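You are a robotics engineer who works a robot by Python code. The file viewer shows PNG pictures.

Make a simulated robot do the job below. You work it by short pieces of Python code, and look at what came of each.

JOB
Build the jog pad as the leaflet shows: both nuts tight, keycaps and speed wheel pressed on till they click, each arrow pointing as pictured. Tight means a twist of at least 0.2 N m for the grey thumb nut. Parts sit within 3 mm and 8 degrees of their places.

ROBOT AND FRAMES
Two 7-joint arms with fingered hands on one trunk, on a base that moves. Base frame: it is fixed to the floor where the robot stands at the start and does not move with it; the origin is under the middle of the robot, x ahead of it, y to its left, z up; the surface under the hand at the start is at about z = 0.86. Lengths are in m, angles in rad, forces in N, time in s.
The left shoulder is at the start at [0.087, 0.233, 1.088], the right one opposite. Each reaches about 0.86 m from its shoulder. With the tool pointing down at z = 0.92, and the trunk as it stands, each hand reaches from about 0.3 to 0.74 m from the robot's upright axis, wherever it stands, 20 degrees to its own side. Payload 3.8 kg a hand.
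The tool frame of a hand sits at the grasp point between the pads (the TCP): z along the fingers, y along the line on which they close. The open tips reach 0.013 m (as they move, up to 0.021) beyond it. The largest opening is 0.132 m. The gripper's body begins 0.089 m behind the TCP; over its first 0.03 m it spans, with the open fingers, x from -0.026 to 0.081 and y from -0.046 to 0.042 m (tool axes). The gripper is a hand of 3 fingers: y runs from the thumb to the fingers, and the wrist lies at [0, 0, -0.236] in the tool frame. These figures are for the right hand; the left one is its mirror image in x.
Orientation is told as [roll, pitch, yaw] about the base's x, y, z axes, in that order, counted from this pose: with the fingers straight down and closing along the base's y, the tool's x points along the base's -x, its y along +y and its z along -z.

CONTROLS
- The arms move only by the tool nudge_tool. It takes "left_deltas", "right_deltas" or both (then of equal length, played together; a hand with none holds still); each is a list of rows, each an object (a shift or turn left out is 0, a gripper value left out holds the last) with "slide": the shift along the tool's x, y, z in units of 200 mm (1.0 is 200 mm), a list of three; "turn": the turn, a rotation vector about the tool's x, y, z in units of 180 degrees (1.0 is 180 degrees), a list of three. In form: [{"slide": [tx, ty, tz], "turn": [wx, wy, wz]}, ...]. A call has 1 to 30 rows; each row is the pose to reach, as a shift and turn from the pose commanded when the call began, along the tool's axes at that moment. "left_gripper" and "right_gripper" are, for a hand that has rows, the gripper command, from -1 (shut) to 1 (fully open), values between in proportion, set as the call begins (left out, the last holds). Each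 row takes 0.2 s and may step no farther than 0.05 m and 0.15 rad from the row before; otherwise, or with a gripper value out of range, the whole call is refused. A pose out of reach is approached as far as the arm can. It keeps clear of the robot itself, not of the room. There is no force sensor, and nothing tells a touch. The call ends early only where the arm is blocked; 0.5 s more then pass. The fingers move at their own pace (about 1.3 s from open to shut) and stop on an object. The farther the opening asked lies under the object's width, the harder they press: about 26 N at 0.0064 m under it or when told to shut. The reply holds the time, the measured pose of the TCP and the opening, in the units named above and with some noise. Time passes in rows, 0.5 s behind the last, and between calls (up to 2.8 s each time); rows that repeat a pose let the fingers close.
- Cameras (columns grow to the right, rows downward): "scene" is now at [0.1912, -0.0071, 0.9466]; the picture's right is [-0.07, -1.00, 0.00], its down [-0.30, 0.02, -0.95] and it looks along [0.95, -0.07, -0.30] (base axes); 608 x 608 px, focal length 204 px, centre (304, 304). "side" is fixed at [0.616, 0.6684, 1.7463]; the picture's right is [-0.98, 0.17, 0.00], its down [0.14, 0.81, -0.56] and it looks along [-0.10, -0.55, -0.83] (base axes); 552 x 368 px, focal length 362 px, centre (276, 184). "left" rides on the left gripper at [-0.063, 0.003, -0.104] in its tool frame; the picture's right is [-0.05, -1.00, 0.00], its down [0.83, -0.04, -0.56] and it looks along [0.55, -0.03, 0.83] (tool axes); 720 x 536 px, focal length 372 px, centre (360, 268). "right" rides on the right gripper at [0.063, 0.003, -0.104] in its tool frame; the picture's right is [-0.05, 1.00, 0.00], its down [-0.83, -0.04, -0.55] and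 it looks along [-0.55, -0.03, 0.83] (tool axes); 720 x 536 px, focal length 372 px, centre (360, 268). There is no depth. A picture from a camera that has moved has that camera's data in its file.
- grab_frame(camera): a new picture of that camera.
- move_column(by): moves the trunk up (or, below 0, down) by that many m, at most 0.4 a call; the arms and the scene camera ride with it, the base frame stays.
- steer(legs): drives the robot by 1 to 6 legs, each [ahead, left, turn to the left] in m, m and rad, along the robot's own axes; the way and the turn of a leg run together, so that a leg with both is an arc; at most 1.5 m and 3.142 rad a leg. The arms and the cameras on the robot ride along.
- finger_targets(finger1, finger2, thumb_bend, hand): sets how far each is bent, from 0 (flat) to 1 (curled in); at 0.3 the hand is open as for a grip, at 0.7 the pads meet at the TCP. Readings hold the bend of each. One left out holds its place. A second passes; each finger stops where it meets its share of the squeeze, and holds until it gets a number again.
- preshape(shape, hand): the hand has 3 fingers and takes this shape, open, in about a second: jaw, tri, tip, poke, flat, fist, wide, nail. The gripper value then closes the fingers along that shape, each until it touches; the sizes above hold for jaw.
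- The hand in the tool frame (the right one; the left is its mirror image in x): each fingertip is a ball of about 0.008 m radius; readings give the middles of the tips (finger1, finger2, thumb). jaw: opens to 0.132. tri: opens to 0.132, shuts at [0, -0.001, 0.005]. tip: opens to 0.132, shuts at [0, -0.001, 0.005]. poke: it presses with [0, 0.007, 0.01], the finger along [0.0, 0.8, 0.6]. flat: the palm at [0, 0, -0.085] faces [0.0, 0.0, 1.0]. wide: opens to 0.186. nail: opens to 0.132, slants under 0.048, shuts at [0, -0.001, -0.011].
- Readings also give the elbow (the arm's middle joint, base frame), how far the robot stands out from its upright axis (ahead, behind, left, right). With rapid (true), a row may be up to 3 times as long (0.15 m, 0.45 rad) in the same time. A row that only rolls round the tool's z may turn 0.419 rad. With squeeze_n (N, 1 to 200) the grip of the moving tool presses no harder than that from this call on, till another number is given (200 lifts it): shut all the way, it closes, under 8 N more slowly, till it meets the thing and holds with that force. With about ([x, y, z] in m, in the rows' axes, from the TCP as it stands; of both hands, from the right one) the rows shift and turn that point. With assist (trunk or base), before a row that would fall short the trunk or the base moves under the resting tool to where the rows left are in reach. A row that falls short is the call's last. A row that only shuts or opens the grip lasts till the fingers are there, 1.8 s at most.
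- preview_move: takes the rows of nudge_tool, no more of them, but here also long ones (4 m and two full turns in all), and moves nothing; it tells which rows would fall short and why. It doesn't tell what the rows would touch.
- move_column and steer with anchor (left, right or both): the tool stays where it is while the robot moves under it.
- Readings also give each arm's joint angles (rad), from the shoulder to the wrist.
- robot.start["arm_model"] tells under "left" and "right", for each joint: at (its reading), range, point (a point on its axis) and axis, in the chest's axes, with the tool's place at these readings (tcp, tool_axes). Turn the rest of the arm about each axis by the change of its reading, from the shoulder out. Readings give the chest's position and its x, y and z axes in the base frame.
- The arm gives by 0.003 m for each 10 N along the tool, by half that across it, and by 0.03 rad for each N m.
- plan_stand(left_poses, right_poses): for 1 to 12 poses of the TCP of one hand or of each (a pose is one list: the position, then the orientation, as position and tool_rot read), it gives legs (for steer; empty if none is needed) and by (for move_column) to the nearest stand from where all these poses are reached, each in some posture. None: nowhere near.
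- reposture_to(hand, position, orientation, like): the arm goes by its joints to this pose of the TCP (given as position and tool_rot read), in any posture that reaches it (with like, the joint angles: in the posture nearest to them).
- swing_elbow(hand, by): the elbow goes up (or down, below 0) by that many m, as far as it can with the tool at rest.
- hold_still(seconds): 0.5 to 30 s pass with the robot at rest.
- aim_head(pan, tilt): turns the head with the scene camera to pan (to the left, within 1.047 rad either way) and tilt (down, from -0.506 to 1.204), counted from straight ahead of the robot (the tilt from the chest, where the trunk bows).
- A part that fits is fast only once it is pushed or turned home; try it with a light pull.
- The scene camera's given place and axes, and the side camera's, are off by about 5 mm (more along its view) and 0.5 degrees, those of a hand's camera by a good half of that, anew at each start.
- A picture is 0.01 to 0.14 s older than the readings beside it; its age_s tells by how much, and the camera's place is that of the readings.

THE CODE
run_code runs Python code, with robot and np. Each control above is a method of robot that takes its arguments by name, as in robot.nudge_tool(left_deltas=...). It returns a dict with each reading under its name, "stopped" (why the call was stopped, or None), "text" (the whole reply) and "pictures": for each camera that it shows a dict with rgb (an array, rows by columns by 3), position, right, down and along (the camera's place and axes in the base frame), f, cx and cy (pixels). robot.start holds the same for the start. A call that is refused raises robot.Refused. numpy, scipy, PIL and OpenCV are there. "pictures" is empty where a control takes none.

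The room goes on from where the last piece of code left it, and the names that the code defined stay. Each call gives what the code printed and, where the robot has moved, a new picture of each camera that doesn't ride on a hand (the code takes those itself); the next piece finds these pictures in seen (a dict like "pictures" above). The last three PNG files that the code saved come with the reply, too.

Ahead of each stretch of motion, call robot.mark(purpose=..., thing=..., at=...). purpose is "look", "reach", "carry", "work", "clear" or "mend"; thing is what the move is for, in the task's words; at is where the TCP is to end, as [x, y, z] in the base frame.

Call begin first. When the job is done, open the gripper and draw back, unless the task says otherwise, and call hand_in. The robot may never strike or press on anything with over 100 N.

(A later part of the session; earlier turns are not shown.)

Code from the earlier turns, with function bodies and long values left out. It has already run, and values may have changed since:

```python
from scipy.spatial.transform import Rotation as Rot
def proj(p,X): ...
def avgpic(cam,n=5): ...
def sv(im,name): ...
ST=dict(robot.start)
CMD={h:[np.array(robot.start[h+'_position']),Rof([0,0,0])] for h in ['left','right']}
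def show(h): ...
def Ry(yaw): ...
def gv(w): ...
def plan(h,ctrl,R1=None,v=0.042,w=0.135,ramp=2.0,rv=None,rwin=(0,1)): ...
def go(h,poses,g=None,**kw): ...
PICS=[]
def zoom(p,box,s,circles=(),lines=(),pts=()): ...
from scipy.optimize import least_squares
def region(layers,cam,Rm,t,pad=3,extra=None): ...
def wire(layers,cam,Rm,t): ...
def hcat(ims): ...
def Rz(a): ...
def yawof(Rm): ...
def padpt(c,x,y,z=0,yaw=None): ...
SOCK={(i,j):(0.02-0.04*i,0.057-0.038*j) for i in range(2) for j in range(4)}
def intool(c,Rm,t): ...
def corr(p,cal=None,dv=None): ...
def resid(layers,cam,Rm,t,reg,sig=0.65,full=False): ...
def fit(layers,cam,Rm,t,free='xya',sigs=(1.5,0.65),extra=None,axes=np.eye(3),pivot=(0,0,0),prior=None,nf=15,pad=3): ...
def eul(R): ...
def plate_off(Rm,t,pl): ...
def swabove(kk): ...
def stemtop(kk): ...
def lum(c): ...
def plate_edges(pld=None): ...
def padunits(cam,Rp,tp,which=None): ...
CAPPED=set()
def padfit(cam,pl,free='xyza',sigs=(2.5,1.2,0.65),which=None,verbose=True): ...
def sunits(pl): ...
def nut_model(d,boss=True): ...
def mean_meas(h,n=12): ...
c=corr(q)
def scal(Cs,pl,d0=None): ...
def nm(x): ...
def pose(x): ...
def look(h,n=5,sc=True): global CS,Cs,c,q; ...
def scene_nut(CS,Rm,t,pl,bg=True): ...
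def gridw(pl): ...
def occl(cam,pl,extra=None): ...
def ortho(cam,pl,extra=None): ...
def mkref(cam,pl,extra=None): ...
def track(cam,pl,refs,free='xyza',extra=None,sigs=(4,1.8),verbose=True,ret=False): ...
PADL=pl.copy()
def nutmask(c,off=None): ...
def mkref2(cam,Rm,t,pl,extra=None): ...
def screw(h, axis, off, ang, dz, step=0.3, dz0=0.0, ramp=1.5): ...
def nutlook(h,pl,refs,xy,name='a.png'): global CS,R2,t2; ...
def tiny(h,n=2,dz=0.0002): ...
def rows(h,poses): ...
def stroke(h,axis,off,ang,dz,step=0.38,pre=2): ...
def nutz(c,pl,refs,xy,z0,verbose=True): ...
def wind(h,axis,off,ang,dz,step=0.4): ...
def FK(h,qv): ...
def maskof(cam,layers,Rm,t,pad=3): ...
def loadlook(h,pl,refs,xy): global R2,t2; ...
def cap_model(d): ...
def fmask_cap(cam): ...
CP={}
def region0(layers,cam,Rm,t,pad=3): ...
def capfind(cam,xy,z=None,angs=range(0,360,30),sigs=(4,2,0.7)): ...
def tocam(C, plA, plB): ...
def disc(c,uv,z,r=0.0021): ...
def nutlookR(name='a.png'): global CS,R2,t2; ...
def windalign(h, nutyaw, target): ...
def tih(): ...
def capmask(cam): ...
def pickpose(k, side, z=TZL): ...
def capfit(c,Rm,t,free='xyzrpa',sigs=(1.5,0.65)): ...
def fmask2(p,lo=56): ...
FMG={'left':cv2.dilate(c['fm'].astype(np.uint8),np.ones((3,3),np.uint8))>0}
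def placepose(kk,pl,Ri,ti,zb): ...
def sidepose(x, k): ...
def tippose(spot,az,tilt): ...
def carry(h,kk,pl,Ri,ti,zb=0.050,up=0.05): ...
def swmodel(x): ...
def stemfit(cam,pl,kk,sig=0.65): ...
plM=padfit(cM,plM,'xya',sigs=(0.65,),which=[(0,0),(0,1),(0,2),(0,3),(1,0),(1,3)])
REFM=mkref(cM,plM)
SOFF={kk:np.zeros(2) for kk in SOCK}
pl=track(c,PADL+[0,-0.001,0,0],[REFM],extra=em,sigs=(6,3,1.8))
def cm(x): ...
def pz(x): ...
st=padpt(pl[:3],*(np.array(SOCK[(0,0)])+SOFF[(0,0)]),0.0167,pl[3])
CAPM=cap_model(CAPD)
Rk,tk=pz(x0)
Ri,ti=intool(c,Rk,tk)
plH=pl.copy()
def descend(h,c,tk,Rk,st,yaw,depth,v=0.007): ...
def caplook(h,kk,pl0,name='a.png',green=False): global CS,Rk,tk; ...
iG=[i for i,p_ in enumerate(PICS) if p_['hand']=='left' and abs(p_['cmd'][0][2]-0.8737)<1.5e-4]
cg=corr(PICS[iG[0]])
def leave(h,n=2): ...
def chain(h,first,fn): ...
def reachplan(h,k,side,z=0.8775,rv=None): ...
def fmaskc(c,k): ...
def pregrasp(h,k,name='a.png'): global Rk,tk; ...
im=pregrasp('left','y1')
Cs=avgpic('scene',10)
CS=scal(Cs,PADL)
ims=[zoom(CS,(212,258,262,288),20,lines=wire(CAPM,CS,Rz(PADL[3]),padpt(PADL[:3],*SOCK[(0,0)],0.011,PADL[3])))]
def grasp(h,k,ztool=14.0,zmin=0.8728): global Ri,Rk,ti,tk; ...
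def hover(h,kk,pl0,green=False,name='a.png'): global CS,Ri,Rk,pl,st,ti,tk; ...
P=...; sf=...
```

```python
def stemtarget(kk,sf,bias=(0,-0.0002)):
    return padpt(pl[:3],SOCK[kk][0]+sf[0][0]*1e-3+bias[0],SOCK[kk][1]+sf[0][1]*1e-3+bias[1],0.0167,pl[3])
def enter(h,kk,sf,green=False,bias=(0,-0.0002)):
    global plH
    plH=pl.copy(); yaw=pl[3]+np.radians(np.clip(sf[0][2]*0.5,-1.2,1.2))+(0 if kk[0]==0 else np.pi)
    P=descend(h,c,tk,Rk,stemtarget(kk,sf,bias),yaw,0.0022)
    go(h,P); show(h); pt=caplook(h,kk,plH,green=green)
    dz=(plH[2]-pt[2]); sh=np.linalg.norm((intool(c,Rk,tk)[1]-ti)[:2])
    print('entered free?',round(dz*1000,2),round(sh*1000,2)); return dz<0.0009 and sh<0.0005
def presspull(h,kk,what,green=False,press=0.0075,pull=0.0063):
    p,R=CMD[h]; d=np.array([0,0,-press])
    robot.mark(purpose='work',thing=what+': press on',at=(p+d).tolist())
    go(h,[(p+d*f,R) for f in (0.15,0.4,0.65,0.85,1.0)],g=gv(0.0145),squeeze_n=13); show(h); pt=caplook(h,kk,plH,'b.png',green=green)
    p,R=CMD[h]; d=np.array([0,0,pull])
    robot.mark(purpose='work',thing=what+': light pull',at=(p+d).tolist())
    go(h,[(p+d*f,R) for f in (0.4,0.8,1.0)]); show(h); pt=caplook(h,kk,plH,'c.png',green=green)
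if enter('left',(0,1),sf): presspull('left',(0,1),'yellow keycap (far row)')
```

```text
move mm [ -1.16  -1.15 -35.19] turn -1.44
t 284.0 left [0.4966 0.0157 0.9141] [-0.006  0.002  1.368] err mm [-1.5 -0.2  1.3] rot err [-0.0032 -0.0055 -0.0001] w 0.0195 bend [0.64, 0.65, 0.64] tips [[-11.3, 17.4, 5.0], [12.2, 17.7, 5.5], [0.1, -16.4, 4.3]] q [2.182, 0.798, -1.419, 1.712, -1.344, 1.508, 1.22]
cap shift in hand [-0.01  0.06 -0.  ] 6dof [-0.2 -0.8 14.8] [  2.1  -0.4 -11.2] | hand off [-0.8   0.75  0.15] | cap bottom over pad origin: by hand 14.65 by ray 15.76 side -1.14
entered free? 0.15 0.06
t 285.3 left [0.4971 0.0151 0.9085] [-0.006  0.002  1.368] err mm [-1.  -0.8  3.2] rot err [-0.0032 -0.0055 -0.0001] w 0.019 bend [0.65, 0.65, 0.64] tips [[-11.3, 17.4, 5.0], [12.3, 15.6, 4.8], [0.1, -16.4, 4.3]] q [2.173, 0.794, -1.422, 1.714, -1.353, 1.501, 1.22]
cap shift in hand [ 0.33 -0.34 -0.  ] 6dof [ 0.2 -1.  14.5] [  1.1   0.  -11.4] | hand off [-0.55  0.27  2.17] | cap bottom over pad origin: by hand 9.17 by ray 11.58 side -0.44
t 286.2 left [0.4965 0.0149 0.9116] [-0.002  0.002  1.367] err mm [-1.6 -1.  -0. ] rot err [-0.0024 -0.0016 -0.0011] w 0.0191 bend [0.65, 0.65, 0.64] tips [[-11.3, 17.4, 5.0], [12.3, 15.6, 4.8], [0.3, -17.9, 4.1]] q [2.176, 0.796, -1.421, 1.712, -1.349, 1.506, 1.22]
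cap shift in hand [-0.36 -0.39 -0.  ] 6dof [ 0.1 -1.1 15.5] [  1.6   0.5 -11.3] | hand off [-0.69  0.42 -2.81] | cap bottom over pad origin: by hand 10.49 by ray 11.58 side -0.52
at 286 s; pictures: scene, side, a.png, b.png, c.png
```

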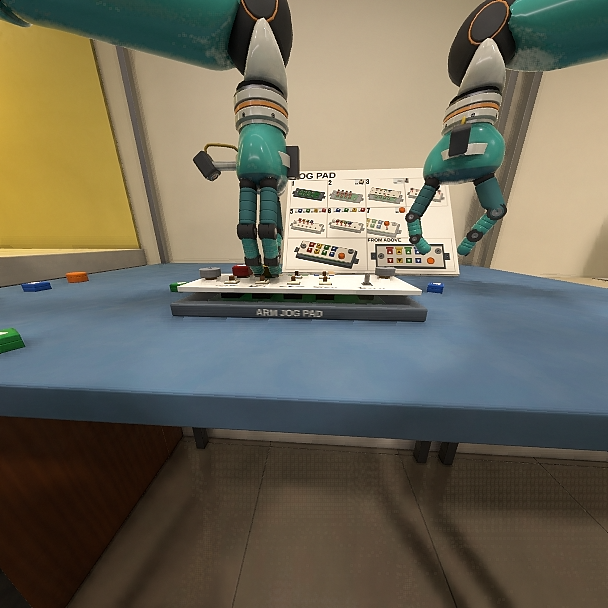

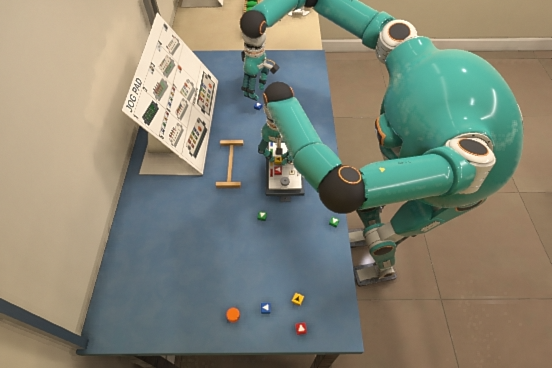

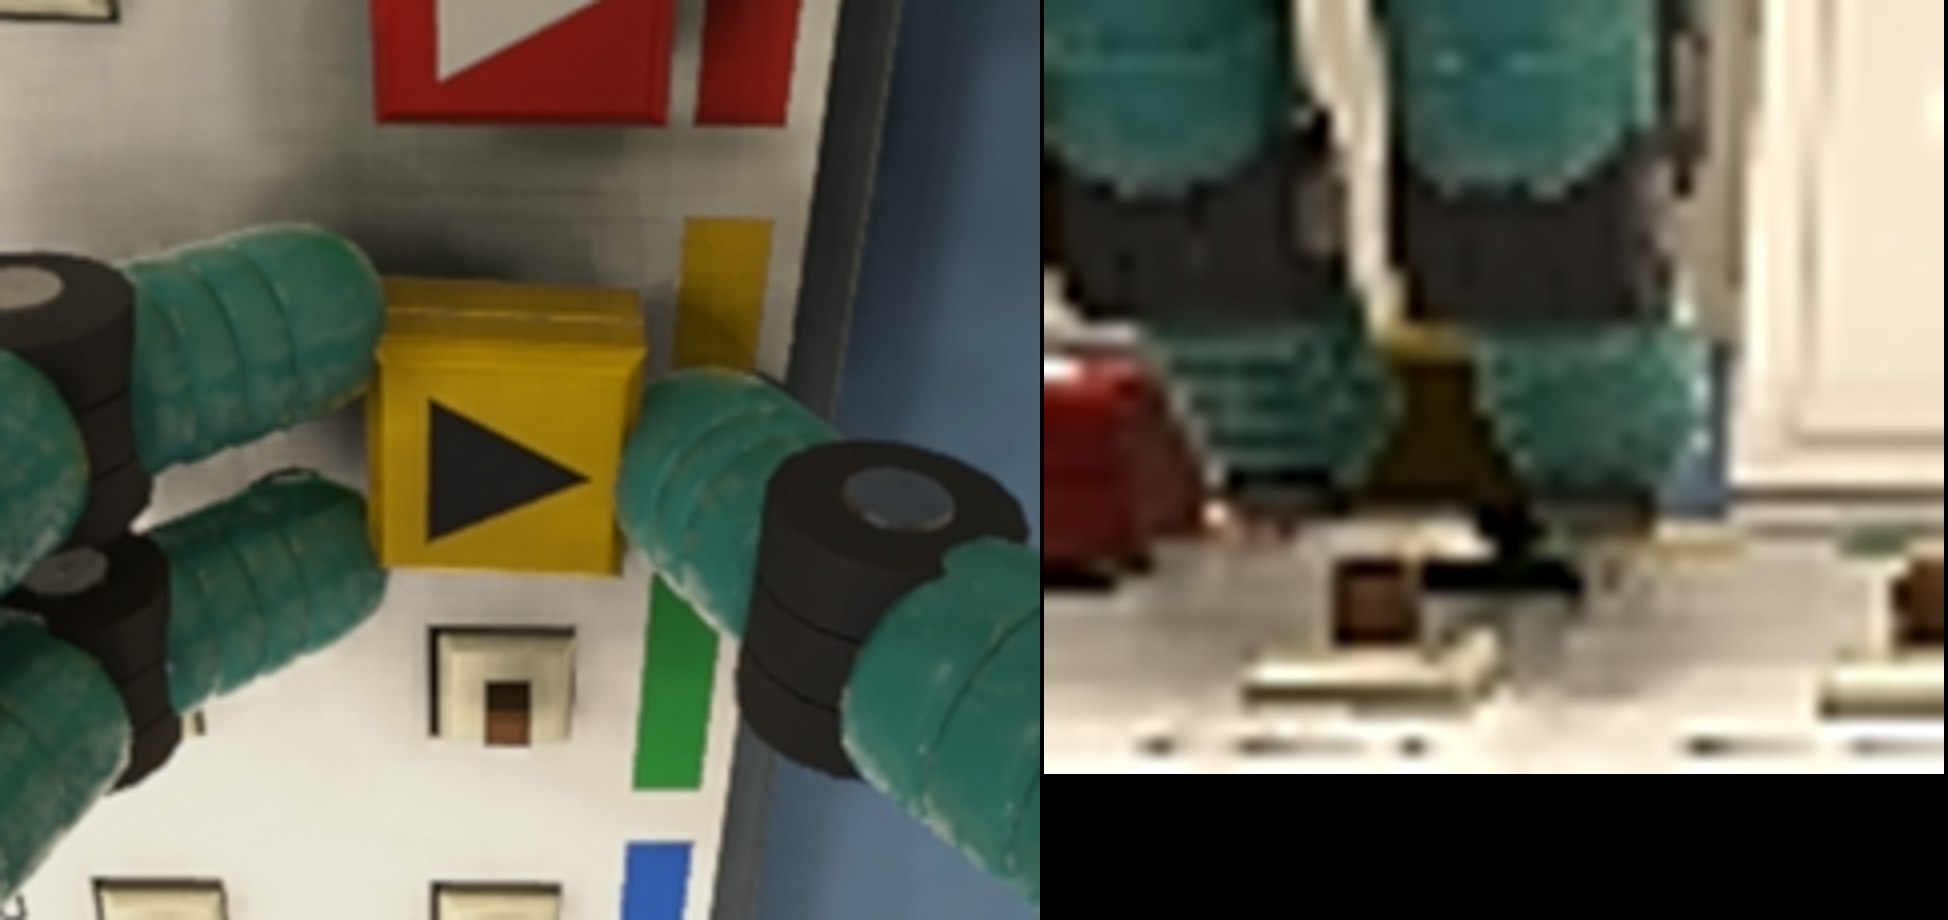

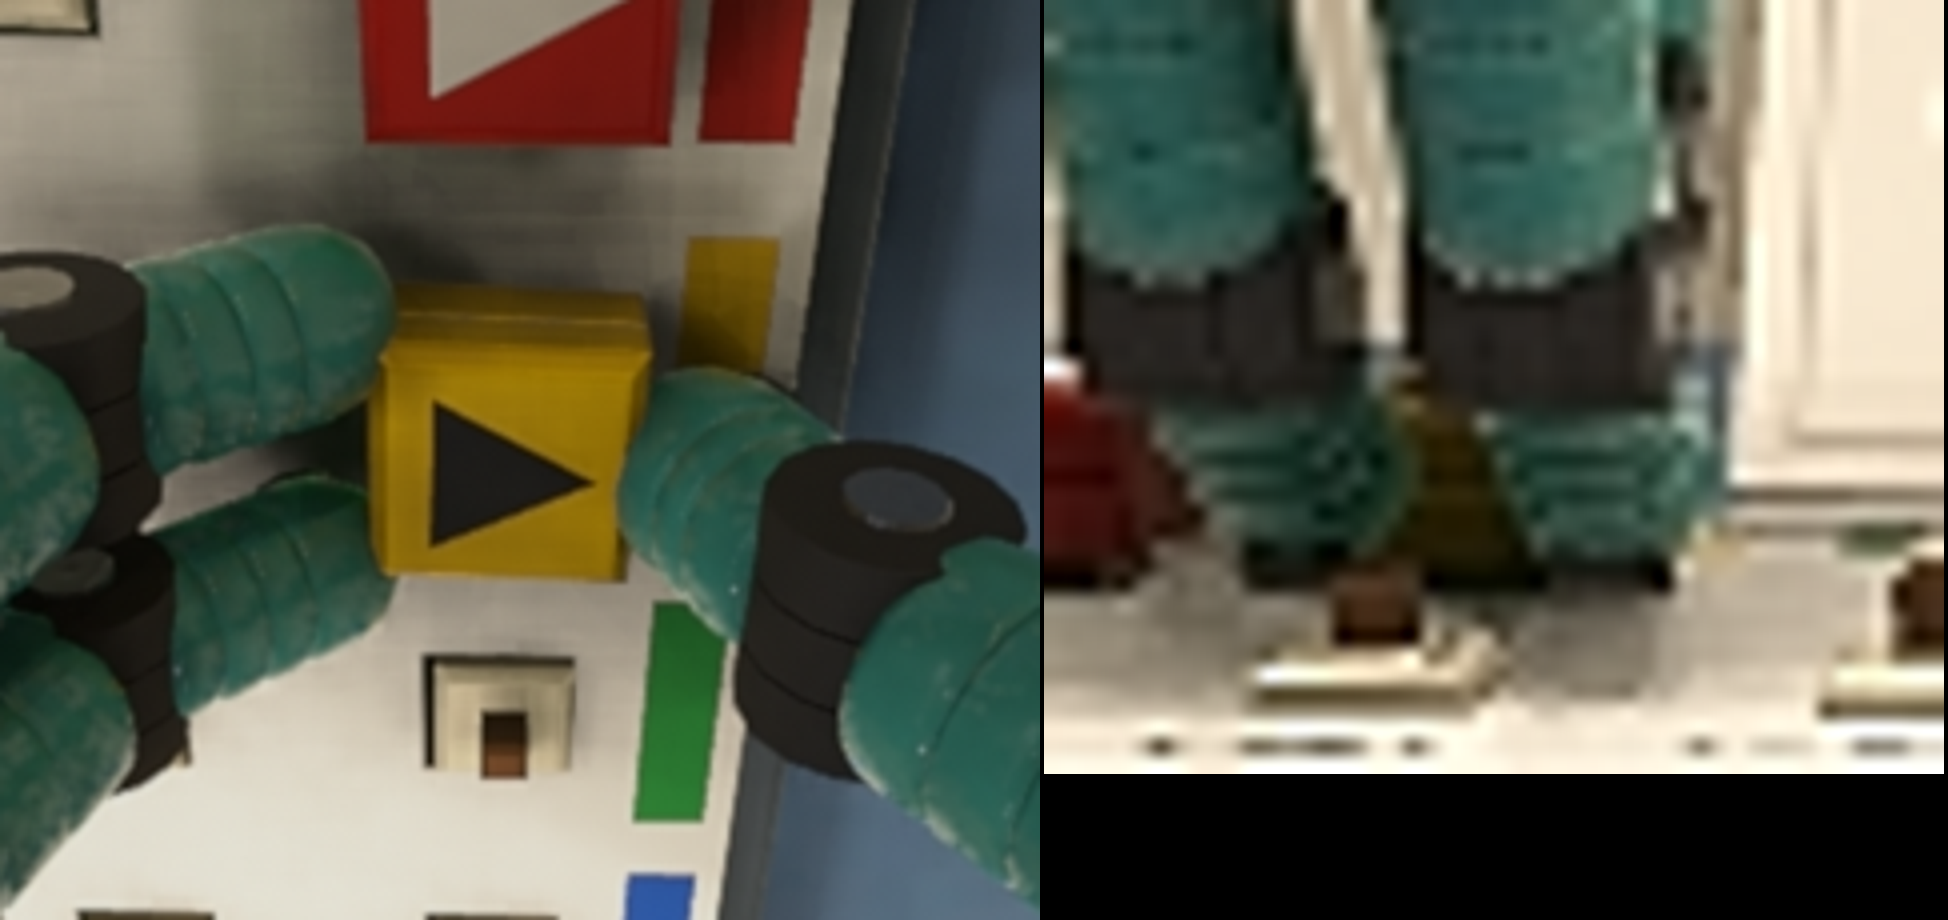

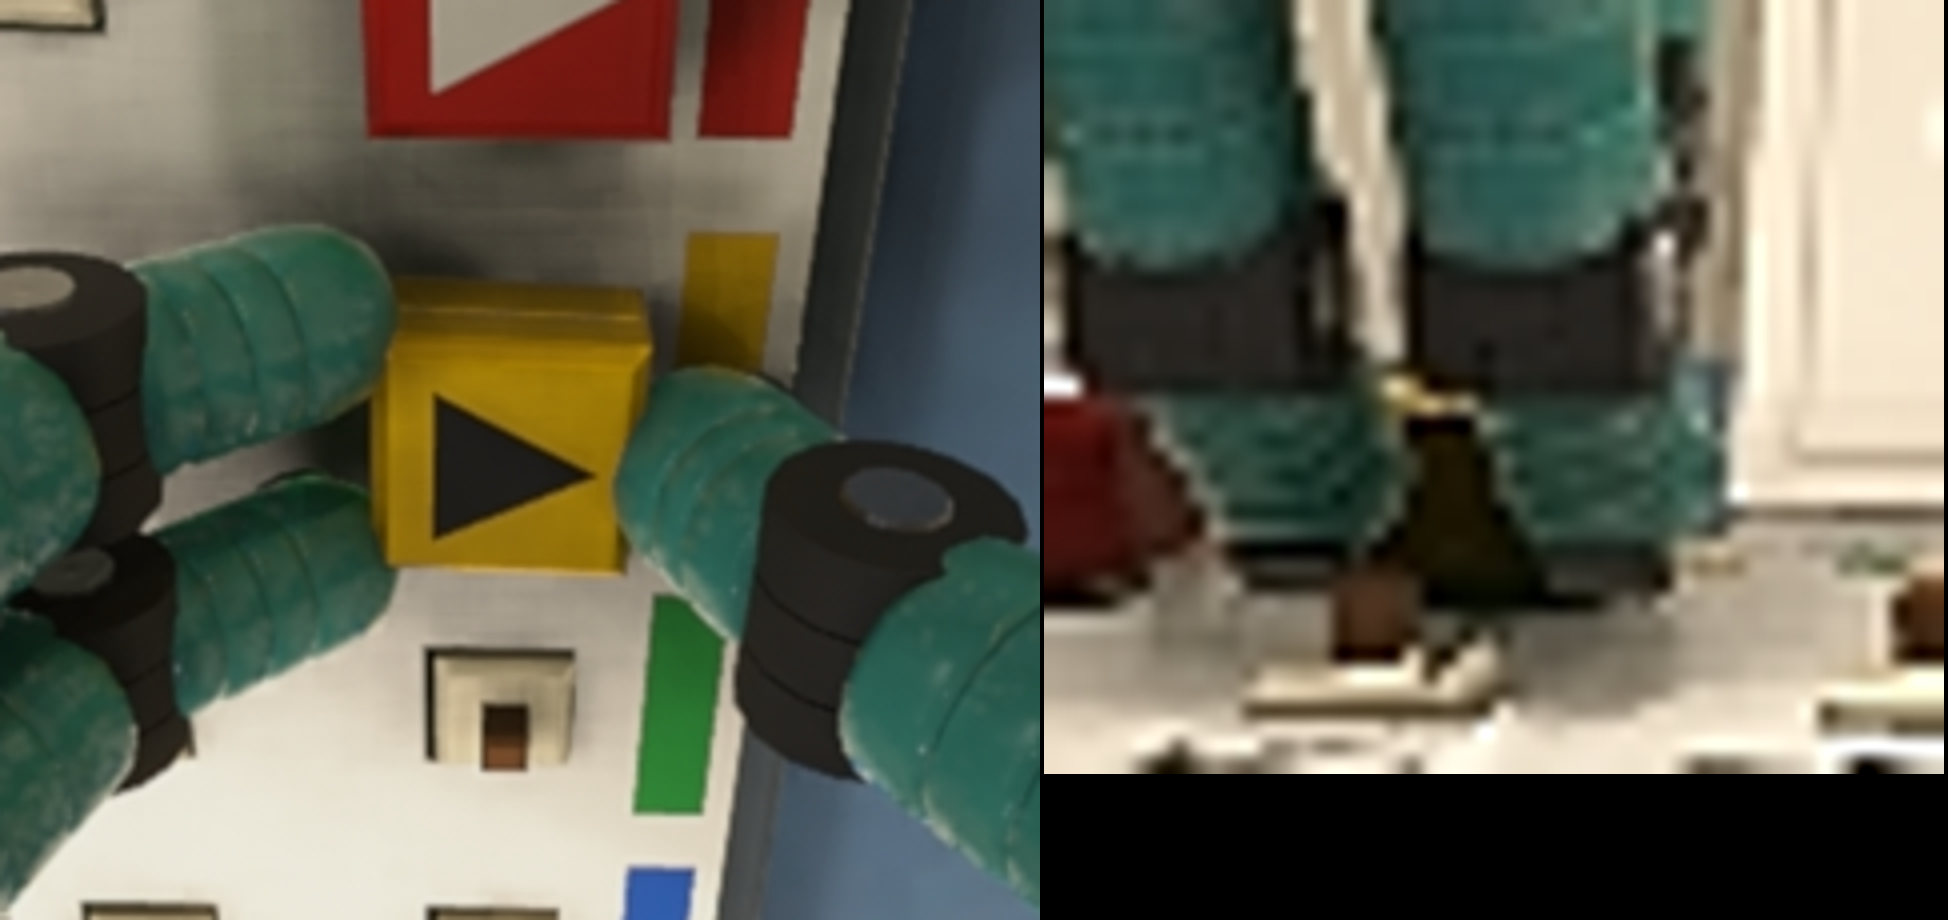

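```python
def capon(c,pl,kk,z0=0.011,free='xyza',fm=None):
    R0_=Rz(pl[3]+(0 if kk[0]==0 else np.pi)); t0=padpt(pl[:3],*SOCK[kk],z0,pl[3])
    R_,t_,e=fit(CAPM,c,R0_,t0,'xya',sigs=(2,1)); R_,t_,e=fit(CAPM,c,R_,t_,free,sigs=(0.65,),pivot=(0,0,0.013))
    print(kk,'off',(Rz(pl[3]).T@(t_-padpt(pl[:3],*SOCK[kk],0,pl[3]))*1000).round(2),(eul(R_)-[0,0,np.degrees(pl[3])]).round(1),round(e,1)); return R_,t_
for i in (-1,-2,-3,-4):
    cc=corr(PICS[i]); cc['fm']=fmask2(cc); pt=track(cc,plH,[REFM],'xyzrpa',extra=maskof(cc,CAPM,cc['R']@Ri,cc['tcp']+cc['R']@ti,5),ret=True); 
    pt=np.r_[pt[1],Rot.from_matrix(pt[0]).as_euler('xyz')[2]]
    capon(cc,pt,(0,0))
    if i>-3: capon(cc,pt,(0,1))
Cs=avgpic('scene',12); CS=scal(Cs,PADL)
W=wire(CAPM,CS,Rz(PADL[3]),padpt(PADL[:3],*SOCK[(0,0)],0.011,PADL[3]))+wire(CAPM,CS,Rz(PADL[3]),padpt(PADL[:3],*SOCK[(0,1)],0.011,PADL[3]))
sv(np.vstack([zoom(CS,(222,258,292,284),24,lines=W),zoom(CS,(222,258,292,284),24)]),'a.png')
```

```text
track [ 476.9     1.28  887.03 -170.13] [ 1.4 -1.4] 113 0.122
(0, 0) off [-0.22 -0.79  9.76] [0.  0.  0.5] 5.1
(0, 1) off [-0.46 -1.66  8.74] [ 0.   0.  -1.3] 8.3
track [ 476.81    1.41  882.12 -170.39] [2.5 0.9] 111 0.126
(0, 0) off [-0.16 -0.84  9.74] [0.  0.  0.7] 4.9
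(0, 1) off [-0.48 -1.72  8.6 ] [ 0.   0.  -1.6] 7.5
track [ 477.01    0.94  884.03 -169.78] [ 1.1 -1.4] 110 0.118
(0, 0) off [-0.12 -0.79  9.86] [0.  0.  0.5] 5.3
track [ 476.27    1.74  884.6  -173.2 ] [ 4.3 -1. ] 88 0.088
(0, 0) off [-0.18 -0.89  9.6 ] [0.  0.  0.6] 5.9
scene [ 4.9  1.2 -3.6 -2.1  6.1 -8.5] 23.5
at 286 s; pictures: a.png
```

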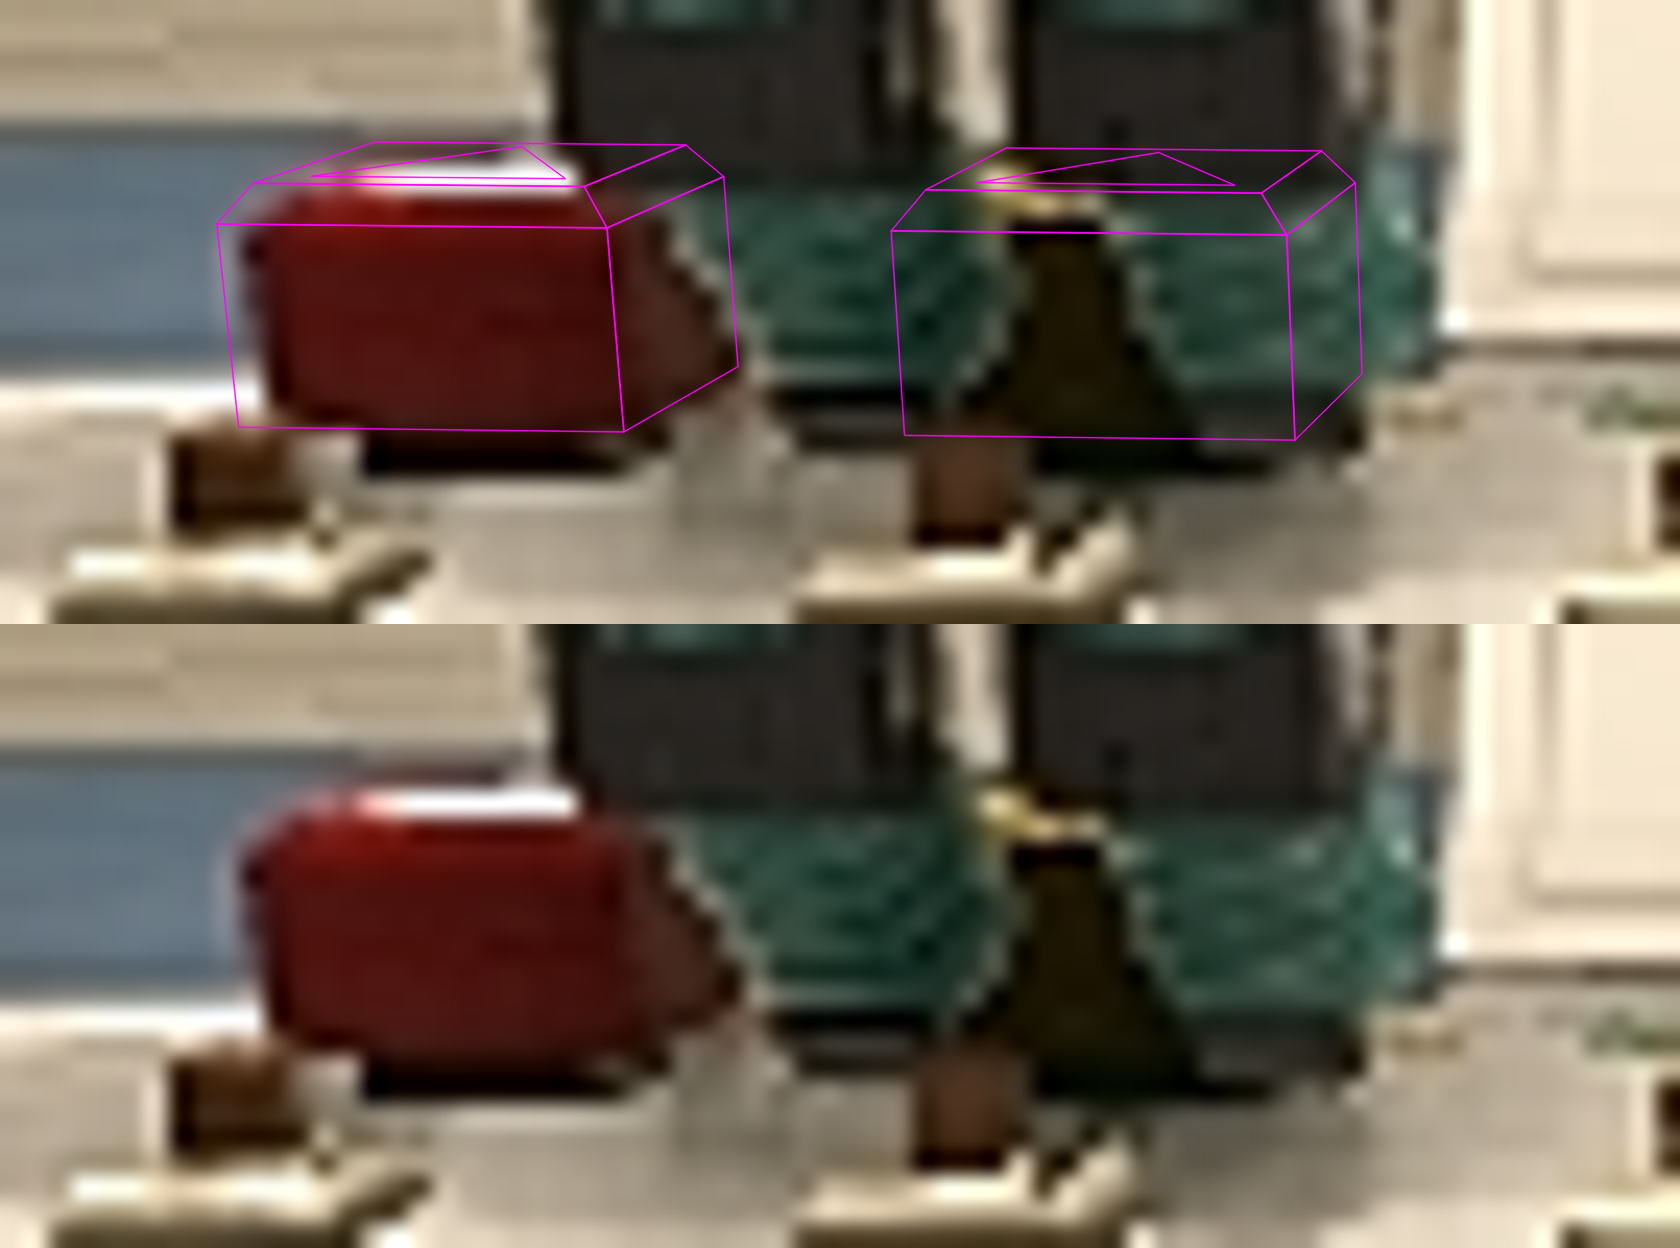

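```python
CAPPED.add((0,1)); CP['g2'][:2]=[0.3805,0.2265]
P=chain('left',leave('left',2),lambda:reachplan('left','g2',90)); print(len(P))
robot.mark(purpose='reach',thing='green keycap (far row)',at=P[-1][0].tolist())
go('left',P,g=gv(0.033)); show('left')
im=pregrasp('left','g2'); Cs=avgpic('scene',10); CS=scal(Cs,PADL)
W=sum([wire(CAPM,CS,Rz(PADL[3]),padpt(PADL[:3],*SOCK[k_],0.0105,PADL[3])) for k_ in CAPPED if k_ in SOCK],[])
sv(hcat([im,np.vstack([zoom(CS,(222,258,292,284),14,lines=W),zoom(CS,(222,258,292,284),14)])]),'a.png')
```

```text
15
t 290.4 left [0.3776 0.2254 0.877 ] [0.    0.006 2.507] err mm [-2.9 -1.1 -0.5] rot err [-0.0036 -0.0048  0.0059] w 0.0326 bend [0.6, 0.6, 0.6] tips [[-12.4, 24.0, 5.4], [11.1, 24.3, 5.5], [-0.1, -25.6, 3.8]] q [2.103, 1.562, -1.527, 2.454, -1.398, 1.363, 2.3]
arrow check 5.4 [18.2, 19.4, 20.3]
cap [0.3827 0.2273 0.8593] 53.4 in tool [ 1.26 -1.94 18.24] rel yaw -89.9 5.2
scene [ 4.8  1.3 -3.7 -1.5  5.8 -8.4] 23.7
at 290 s; pictures: scene, side, a.png
```

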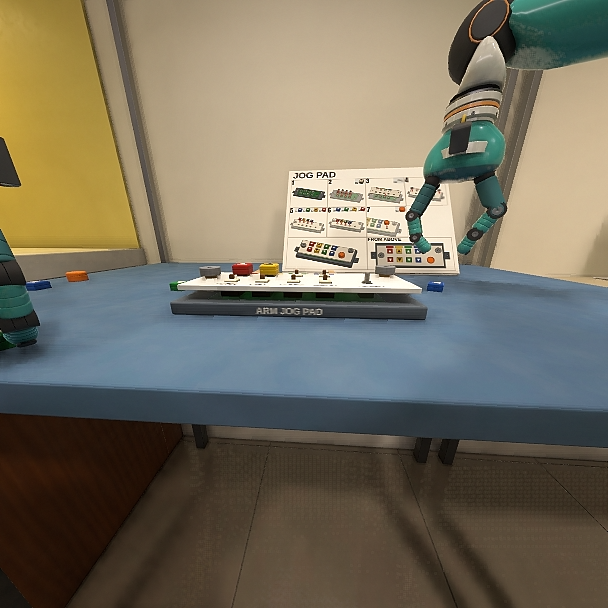

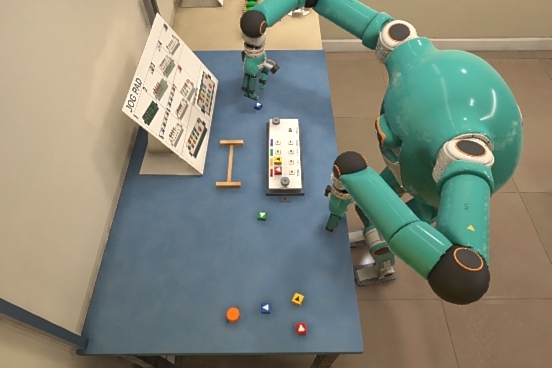

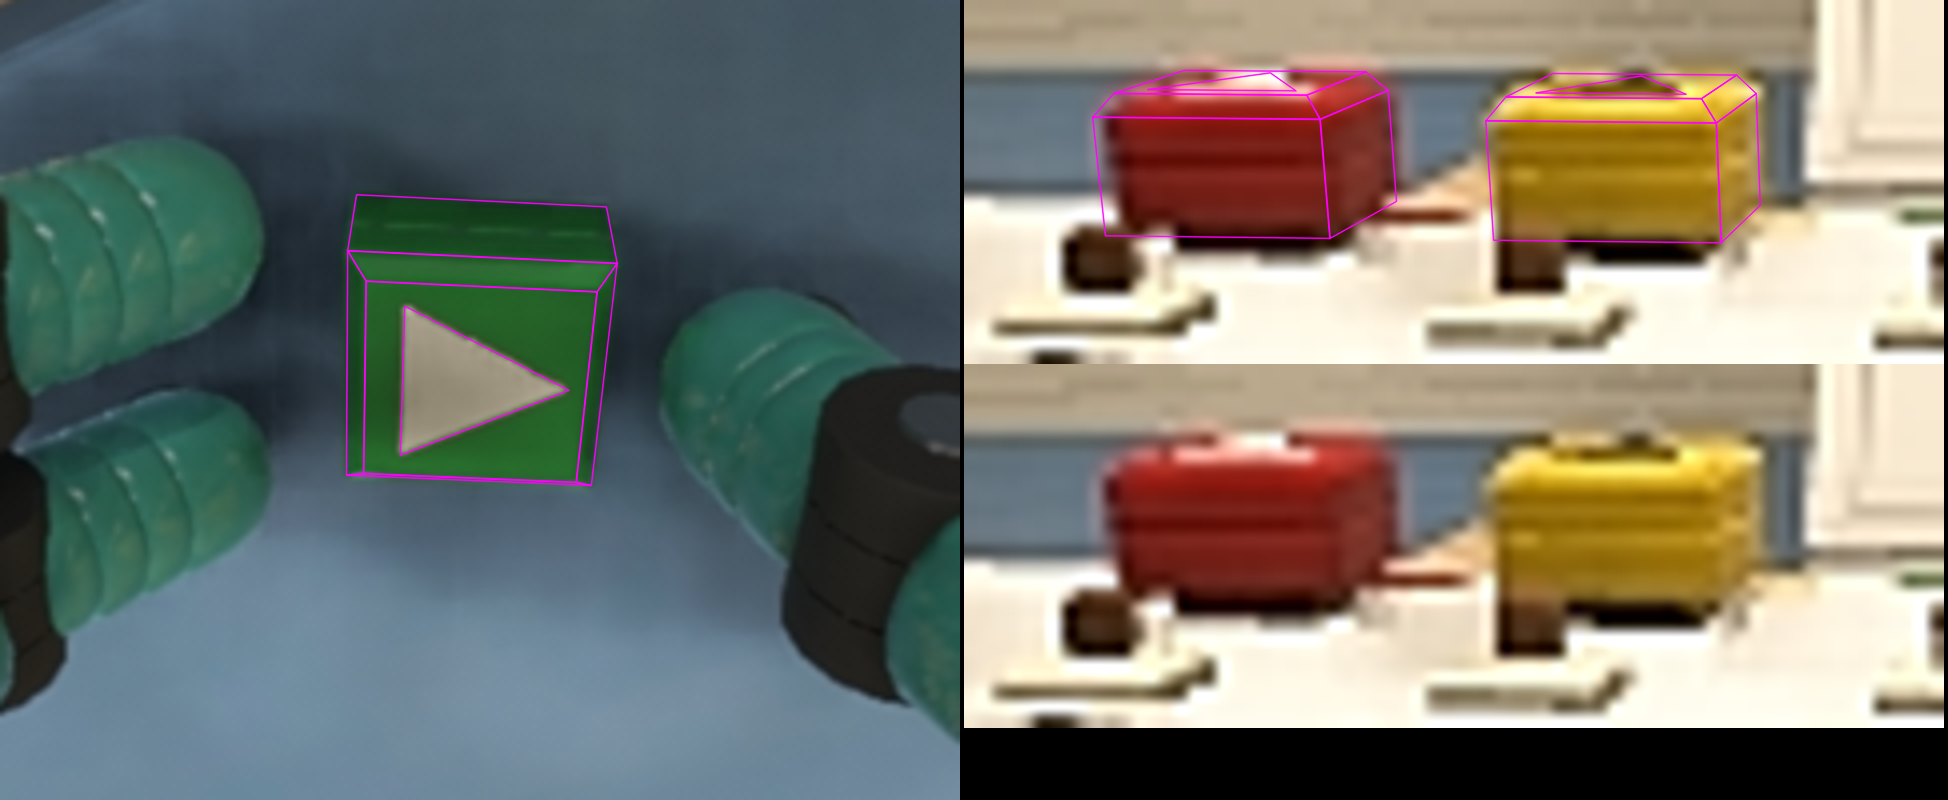

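```python
if grasp('left','g2'):
    P=carry('left',(0,2),PADL,Ri,ti,zb=0.049,up=0.07); print(len(P), np.array([p for p,_ in P])[:, 2].round(3))
    robot.mark(purpose='carry',thing='green keycap (far row)',at=(P[-1][0]-[0,0,0.038]).tolist())
    go('left',P); show('left'); sf=hover('left',(0,2),plM,green=True)
```

```text
t 292.4 left [0.3809 0.2259 0.8731] [-0.001  0.007  2.504] err mm [-1.7 -1.7  0.1] rot err [-0.0034 -0.0062  0.0012] w 0.0214 bend [0.64, 0.64, 0.64] tips [[-11.6, 17.8, 5.0], [12.3, 17.5, 4.1], [-0.8, -17.8, 3.3]] q [2.093, 1.56, -1.531, 2.445, -1.41, 1.356, 2.292]
cap [0.3825 0.2282 0.8589] [-0.2 -1.4 51.4] in tool [-0.43 -0.39 14.07] 5.1
grip ok True
11 [0.882 0.907 0.931 0.943 0.949 0.952 0.953 0.952 0.95  0.948 0.947]
t 295.1 left [ 0.4921 -0.022   0.9486] [-0.003  0.005  1.434] err mm [-0.7 -1.1  1.4] rot err [-0.0054 -0.0023  0.0028] w 0.0217 bend [0.65, 0.64, 0.64] tips [[-12.5, 17.1, 4.6], [12.3, 17.5, 4.1], [-0.8, -17.8, 3.3]] q [2.262, 0.703, -1.388, 1.607, -1.286, 1.564, 1.302]
cap [ 0.4935 -0.0205  0.9334] [-0.6 -1.8 -9.8] in tool [-0.5  -0.62 13.81] 12.5
track [ 476.94    2.35  882.8  -173.12] [0. 0.] 35 0.136
scene [ 5.2  1.3 -3.5 -1.8  6.5 -8.7] 23.0
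two views [493.52 -20.31 933.71  -0.72  -1.65  -9.86] in tool [-0.67 -0.6  13.45] | stem-cap [ -0.04   0.85 -34.21] | stem seen (array([ 0.0874, -0.1486, -0.5095]), np.float64(6.107455014946748)) ref [0.05 0.37]
at 295 s; pictures: scene, side, a.png
```

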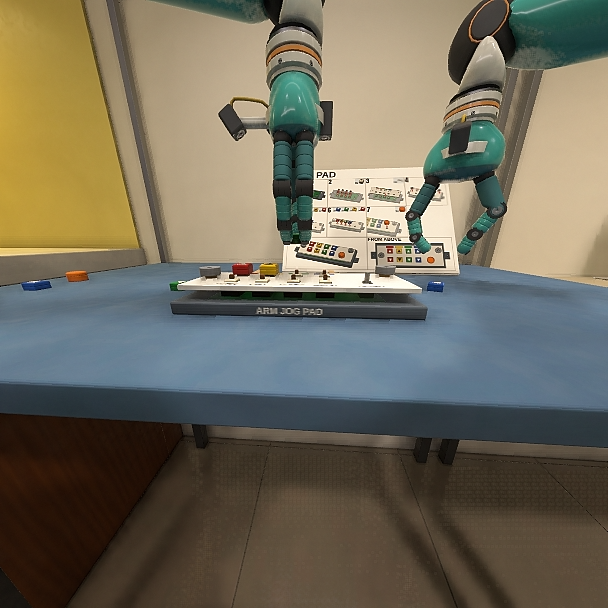

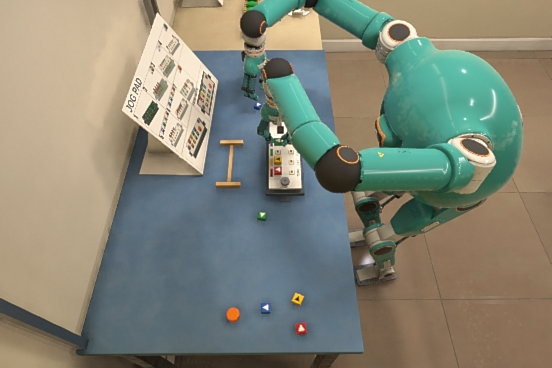

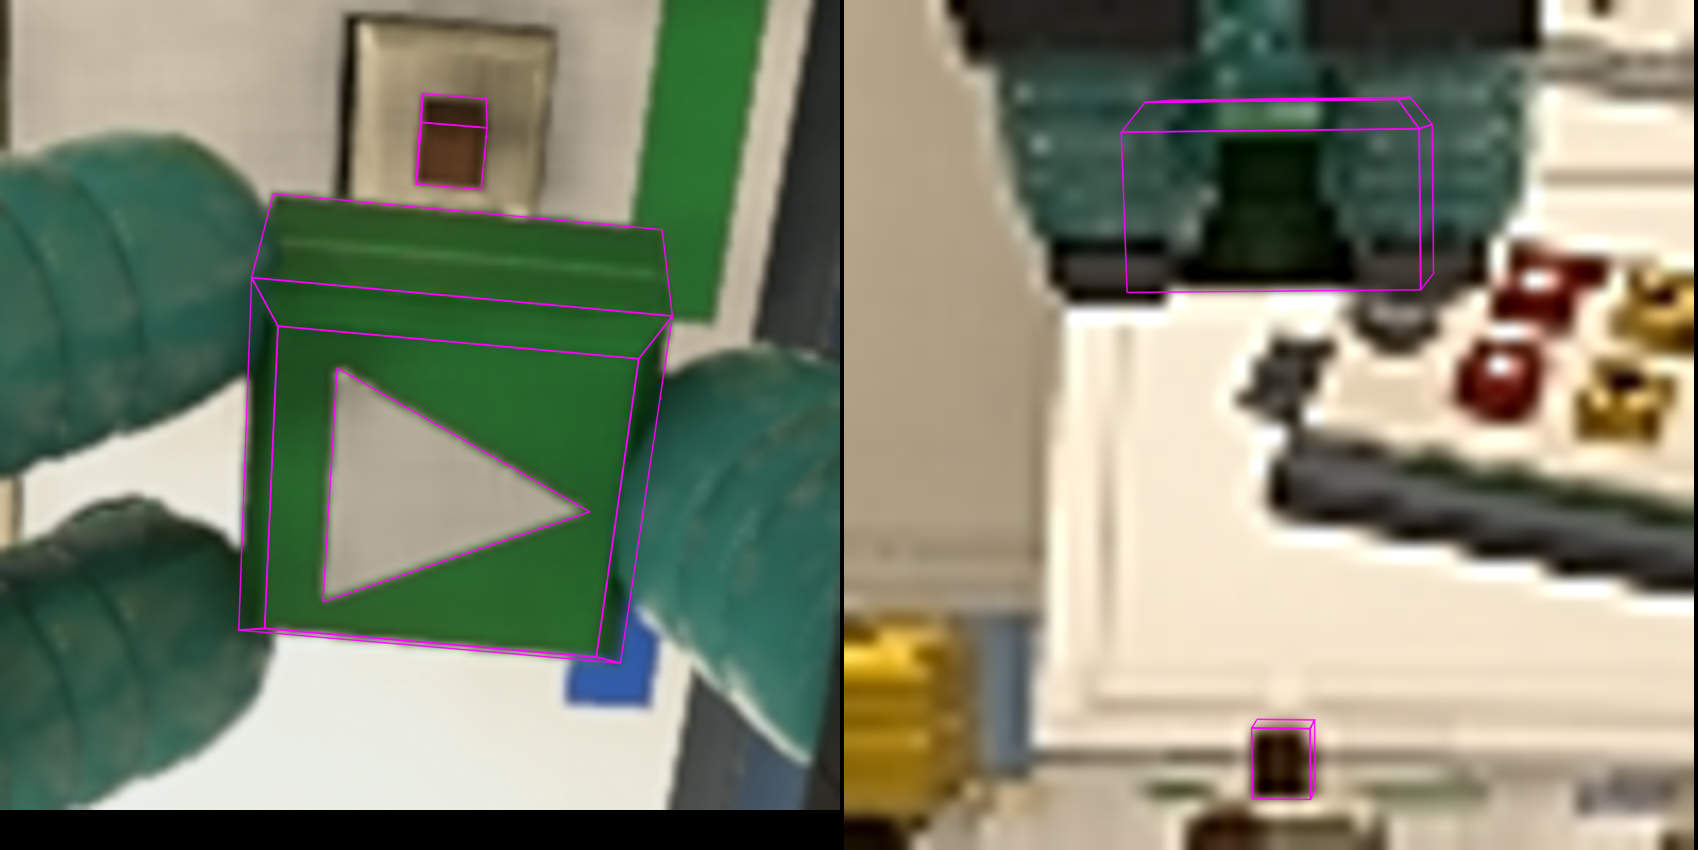

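```python
if enter('left',(0,2),sf,green=True): presspull('left',(0,2),'green keycap (far row)',green=True)
```

```text
move mm [ -0.13   0.14 -36.41] turn -0.31
t 296.9 left [ 0.493  -0.0211  0.9127] [-0.007  0.006  1.428] err mm [ 0.3 -0.4  1.9] rot err [-0.0069 -0.0061  0.0023] w 0.0216 bend [0.65, 0.65, 0.64] tips [[-12.5, 17.1, 4.6], [12.3, 17.5, 4.1], [-0.8, -17.8, 3.3]] q [2.227, 0.7, -1.442, 1.641, -1.323, 1.489, 1.306]
cap shift in hand [ 0.32 -0.05 -0.  ] 6dof [ 0.2 -0.5 13.8] [ -2.5  -1.2 -10.2] | hand off [0.11 1.83 1.08] | cap bottom over pad origin: by hand 15.58 by ray 13.91 side -0.43
entered free? 1.08 0.32
at 297 s; pictures: scene, side, a.png
```

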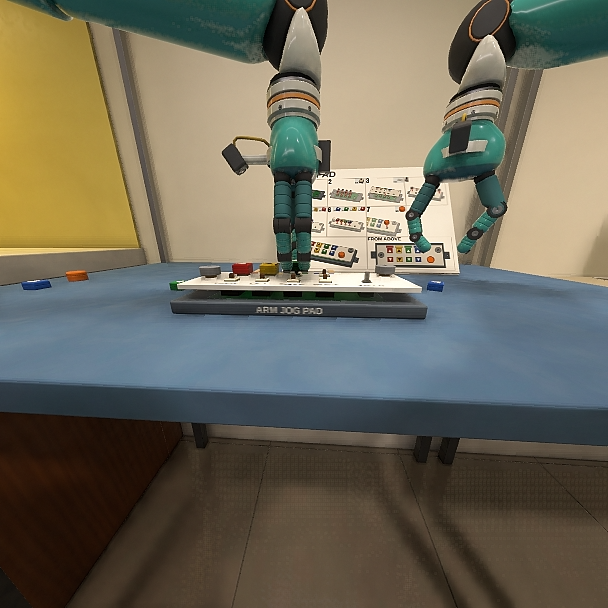

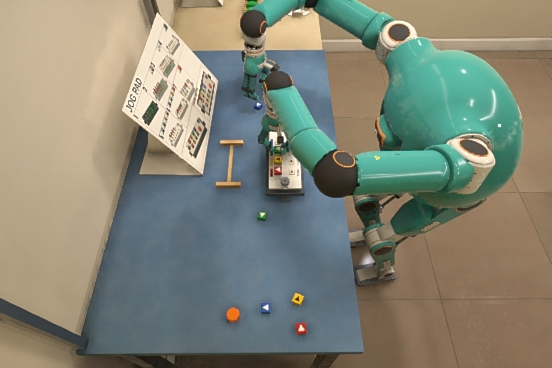

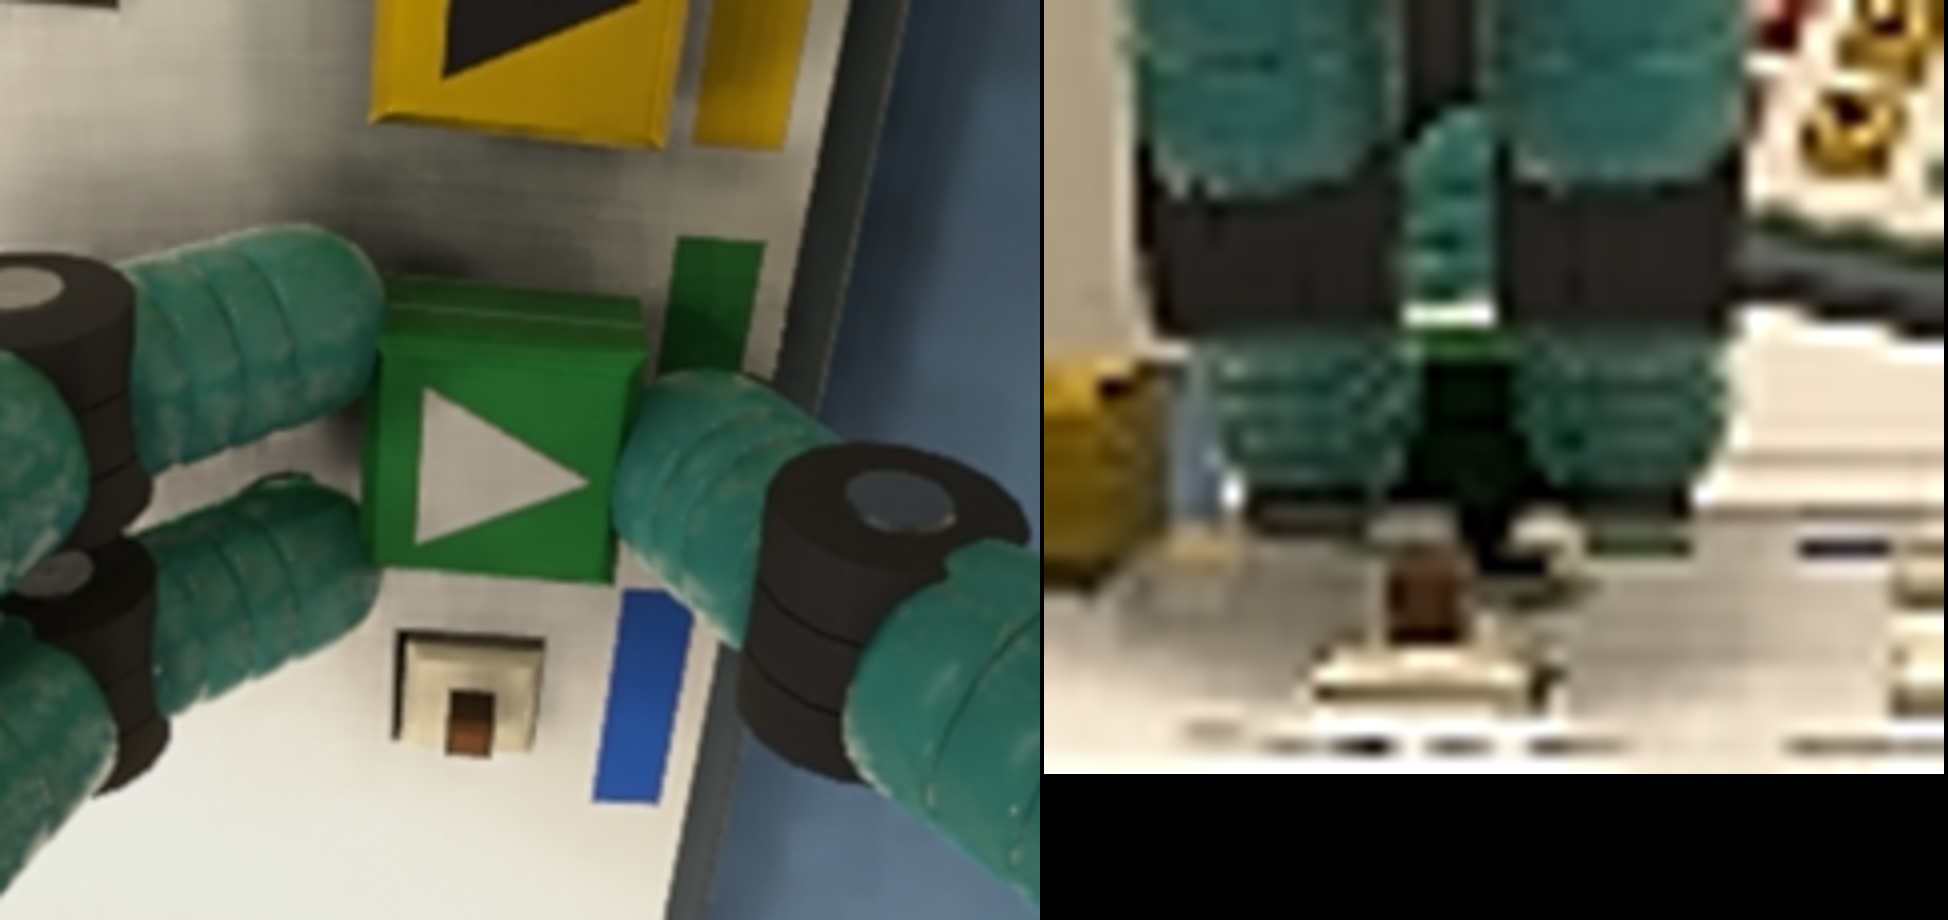

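```python
import inspect
for i in range(2): pt=caplook('left',(0,2),plH,green=True)
print(pt,plH)
print(stemfit(c,pt,(0,3)),SOFF[(0,3)]*1000)
print(stemfit(c,plH,(0,3)))
r_=capon(c,pt,(0,1)); r_=capon(c,plH,(0,1))
print(tk*1000, padpt(plH[:3],*SOCK[(0,2)],0,plH[3])*1000, padpt(pt[:3],*SOCK[(0,2)],0,pt[3])*1000)
```

```text
cap shift in hand [ 0.32 -0.05 -0.  ] 6dof [ 0.2 -0.5 13.8] [ -2.4  -1.2 -10.2] | hand off [0.11 1.81 1.06] | cap bottom over pad origin: by hand 15.56 by ray 13.92 side -0.42
cap shift in hand [ 0.32 -0.05 -0.  ] 6dof [ 0.2 -0.5 13.8] [ -2.4  -1.2 -10.2] | hand off [0.1  1.82 1.07] | cap bottom over pad origin: by hand 15.57 by ray 13.91 side -0.43
[ 0.4768  0.0005  0.8817 -0.1719] [ 0.4769  0.0023  0.8828 -0.1731]
(array([-0.3566,  0.1879, -1.8205]), np.float64(10.18615999122715)) [-0.1184 -0.0876]
(array([-0.1374, -0.6965, -1.6384]), np.float64(10.38118655978837))
(0, 1) off [-0.48 -0.04  9.4 ] [ 0.   0.  -1.1] 8.3
(0, 1) off [-0.32 -1.78  8.68] [ 0.   0.  -1.1] 8.5
[493.3957 -20.4907 897.3025] [493.3644 -19.8119 882.8025] [493.2595 -21.6331 881.7337]
at 297 s; pictures: a.png
```

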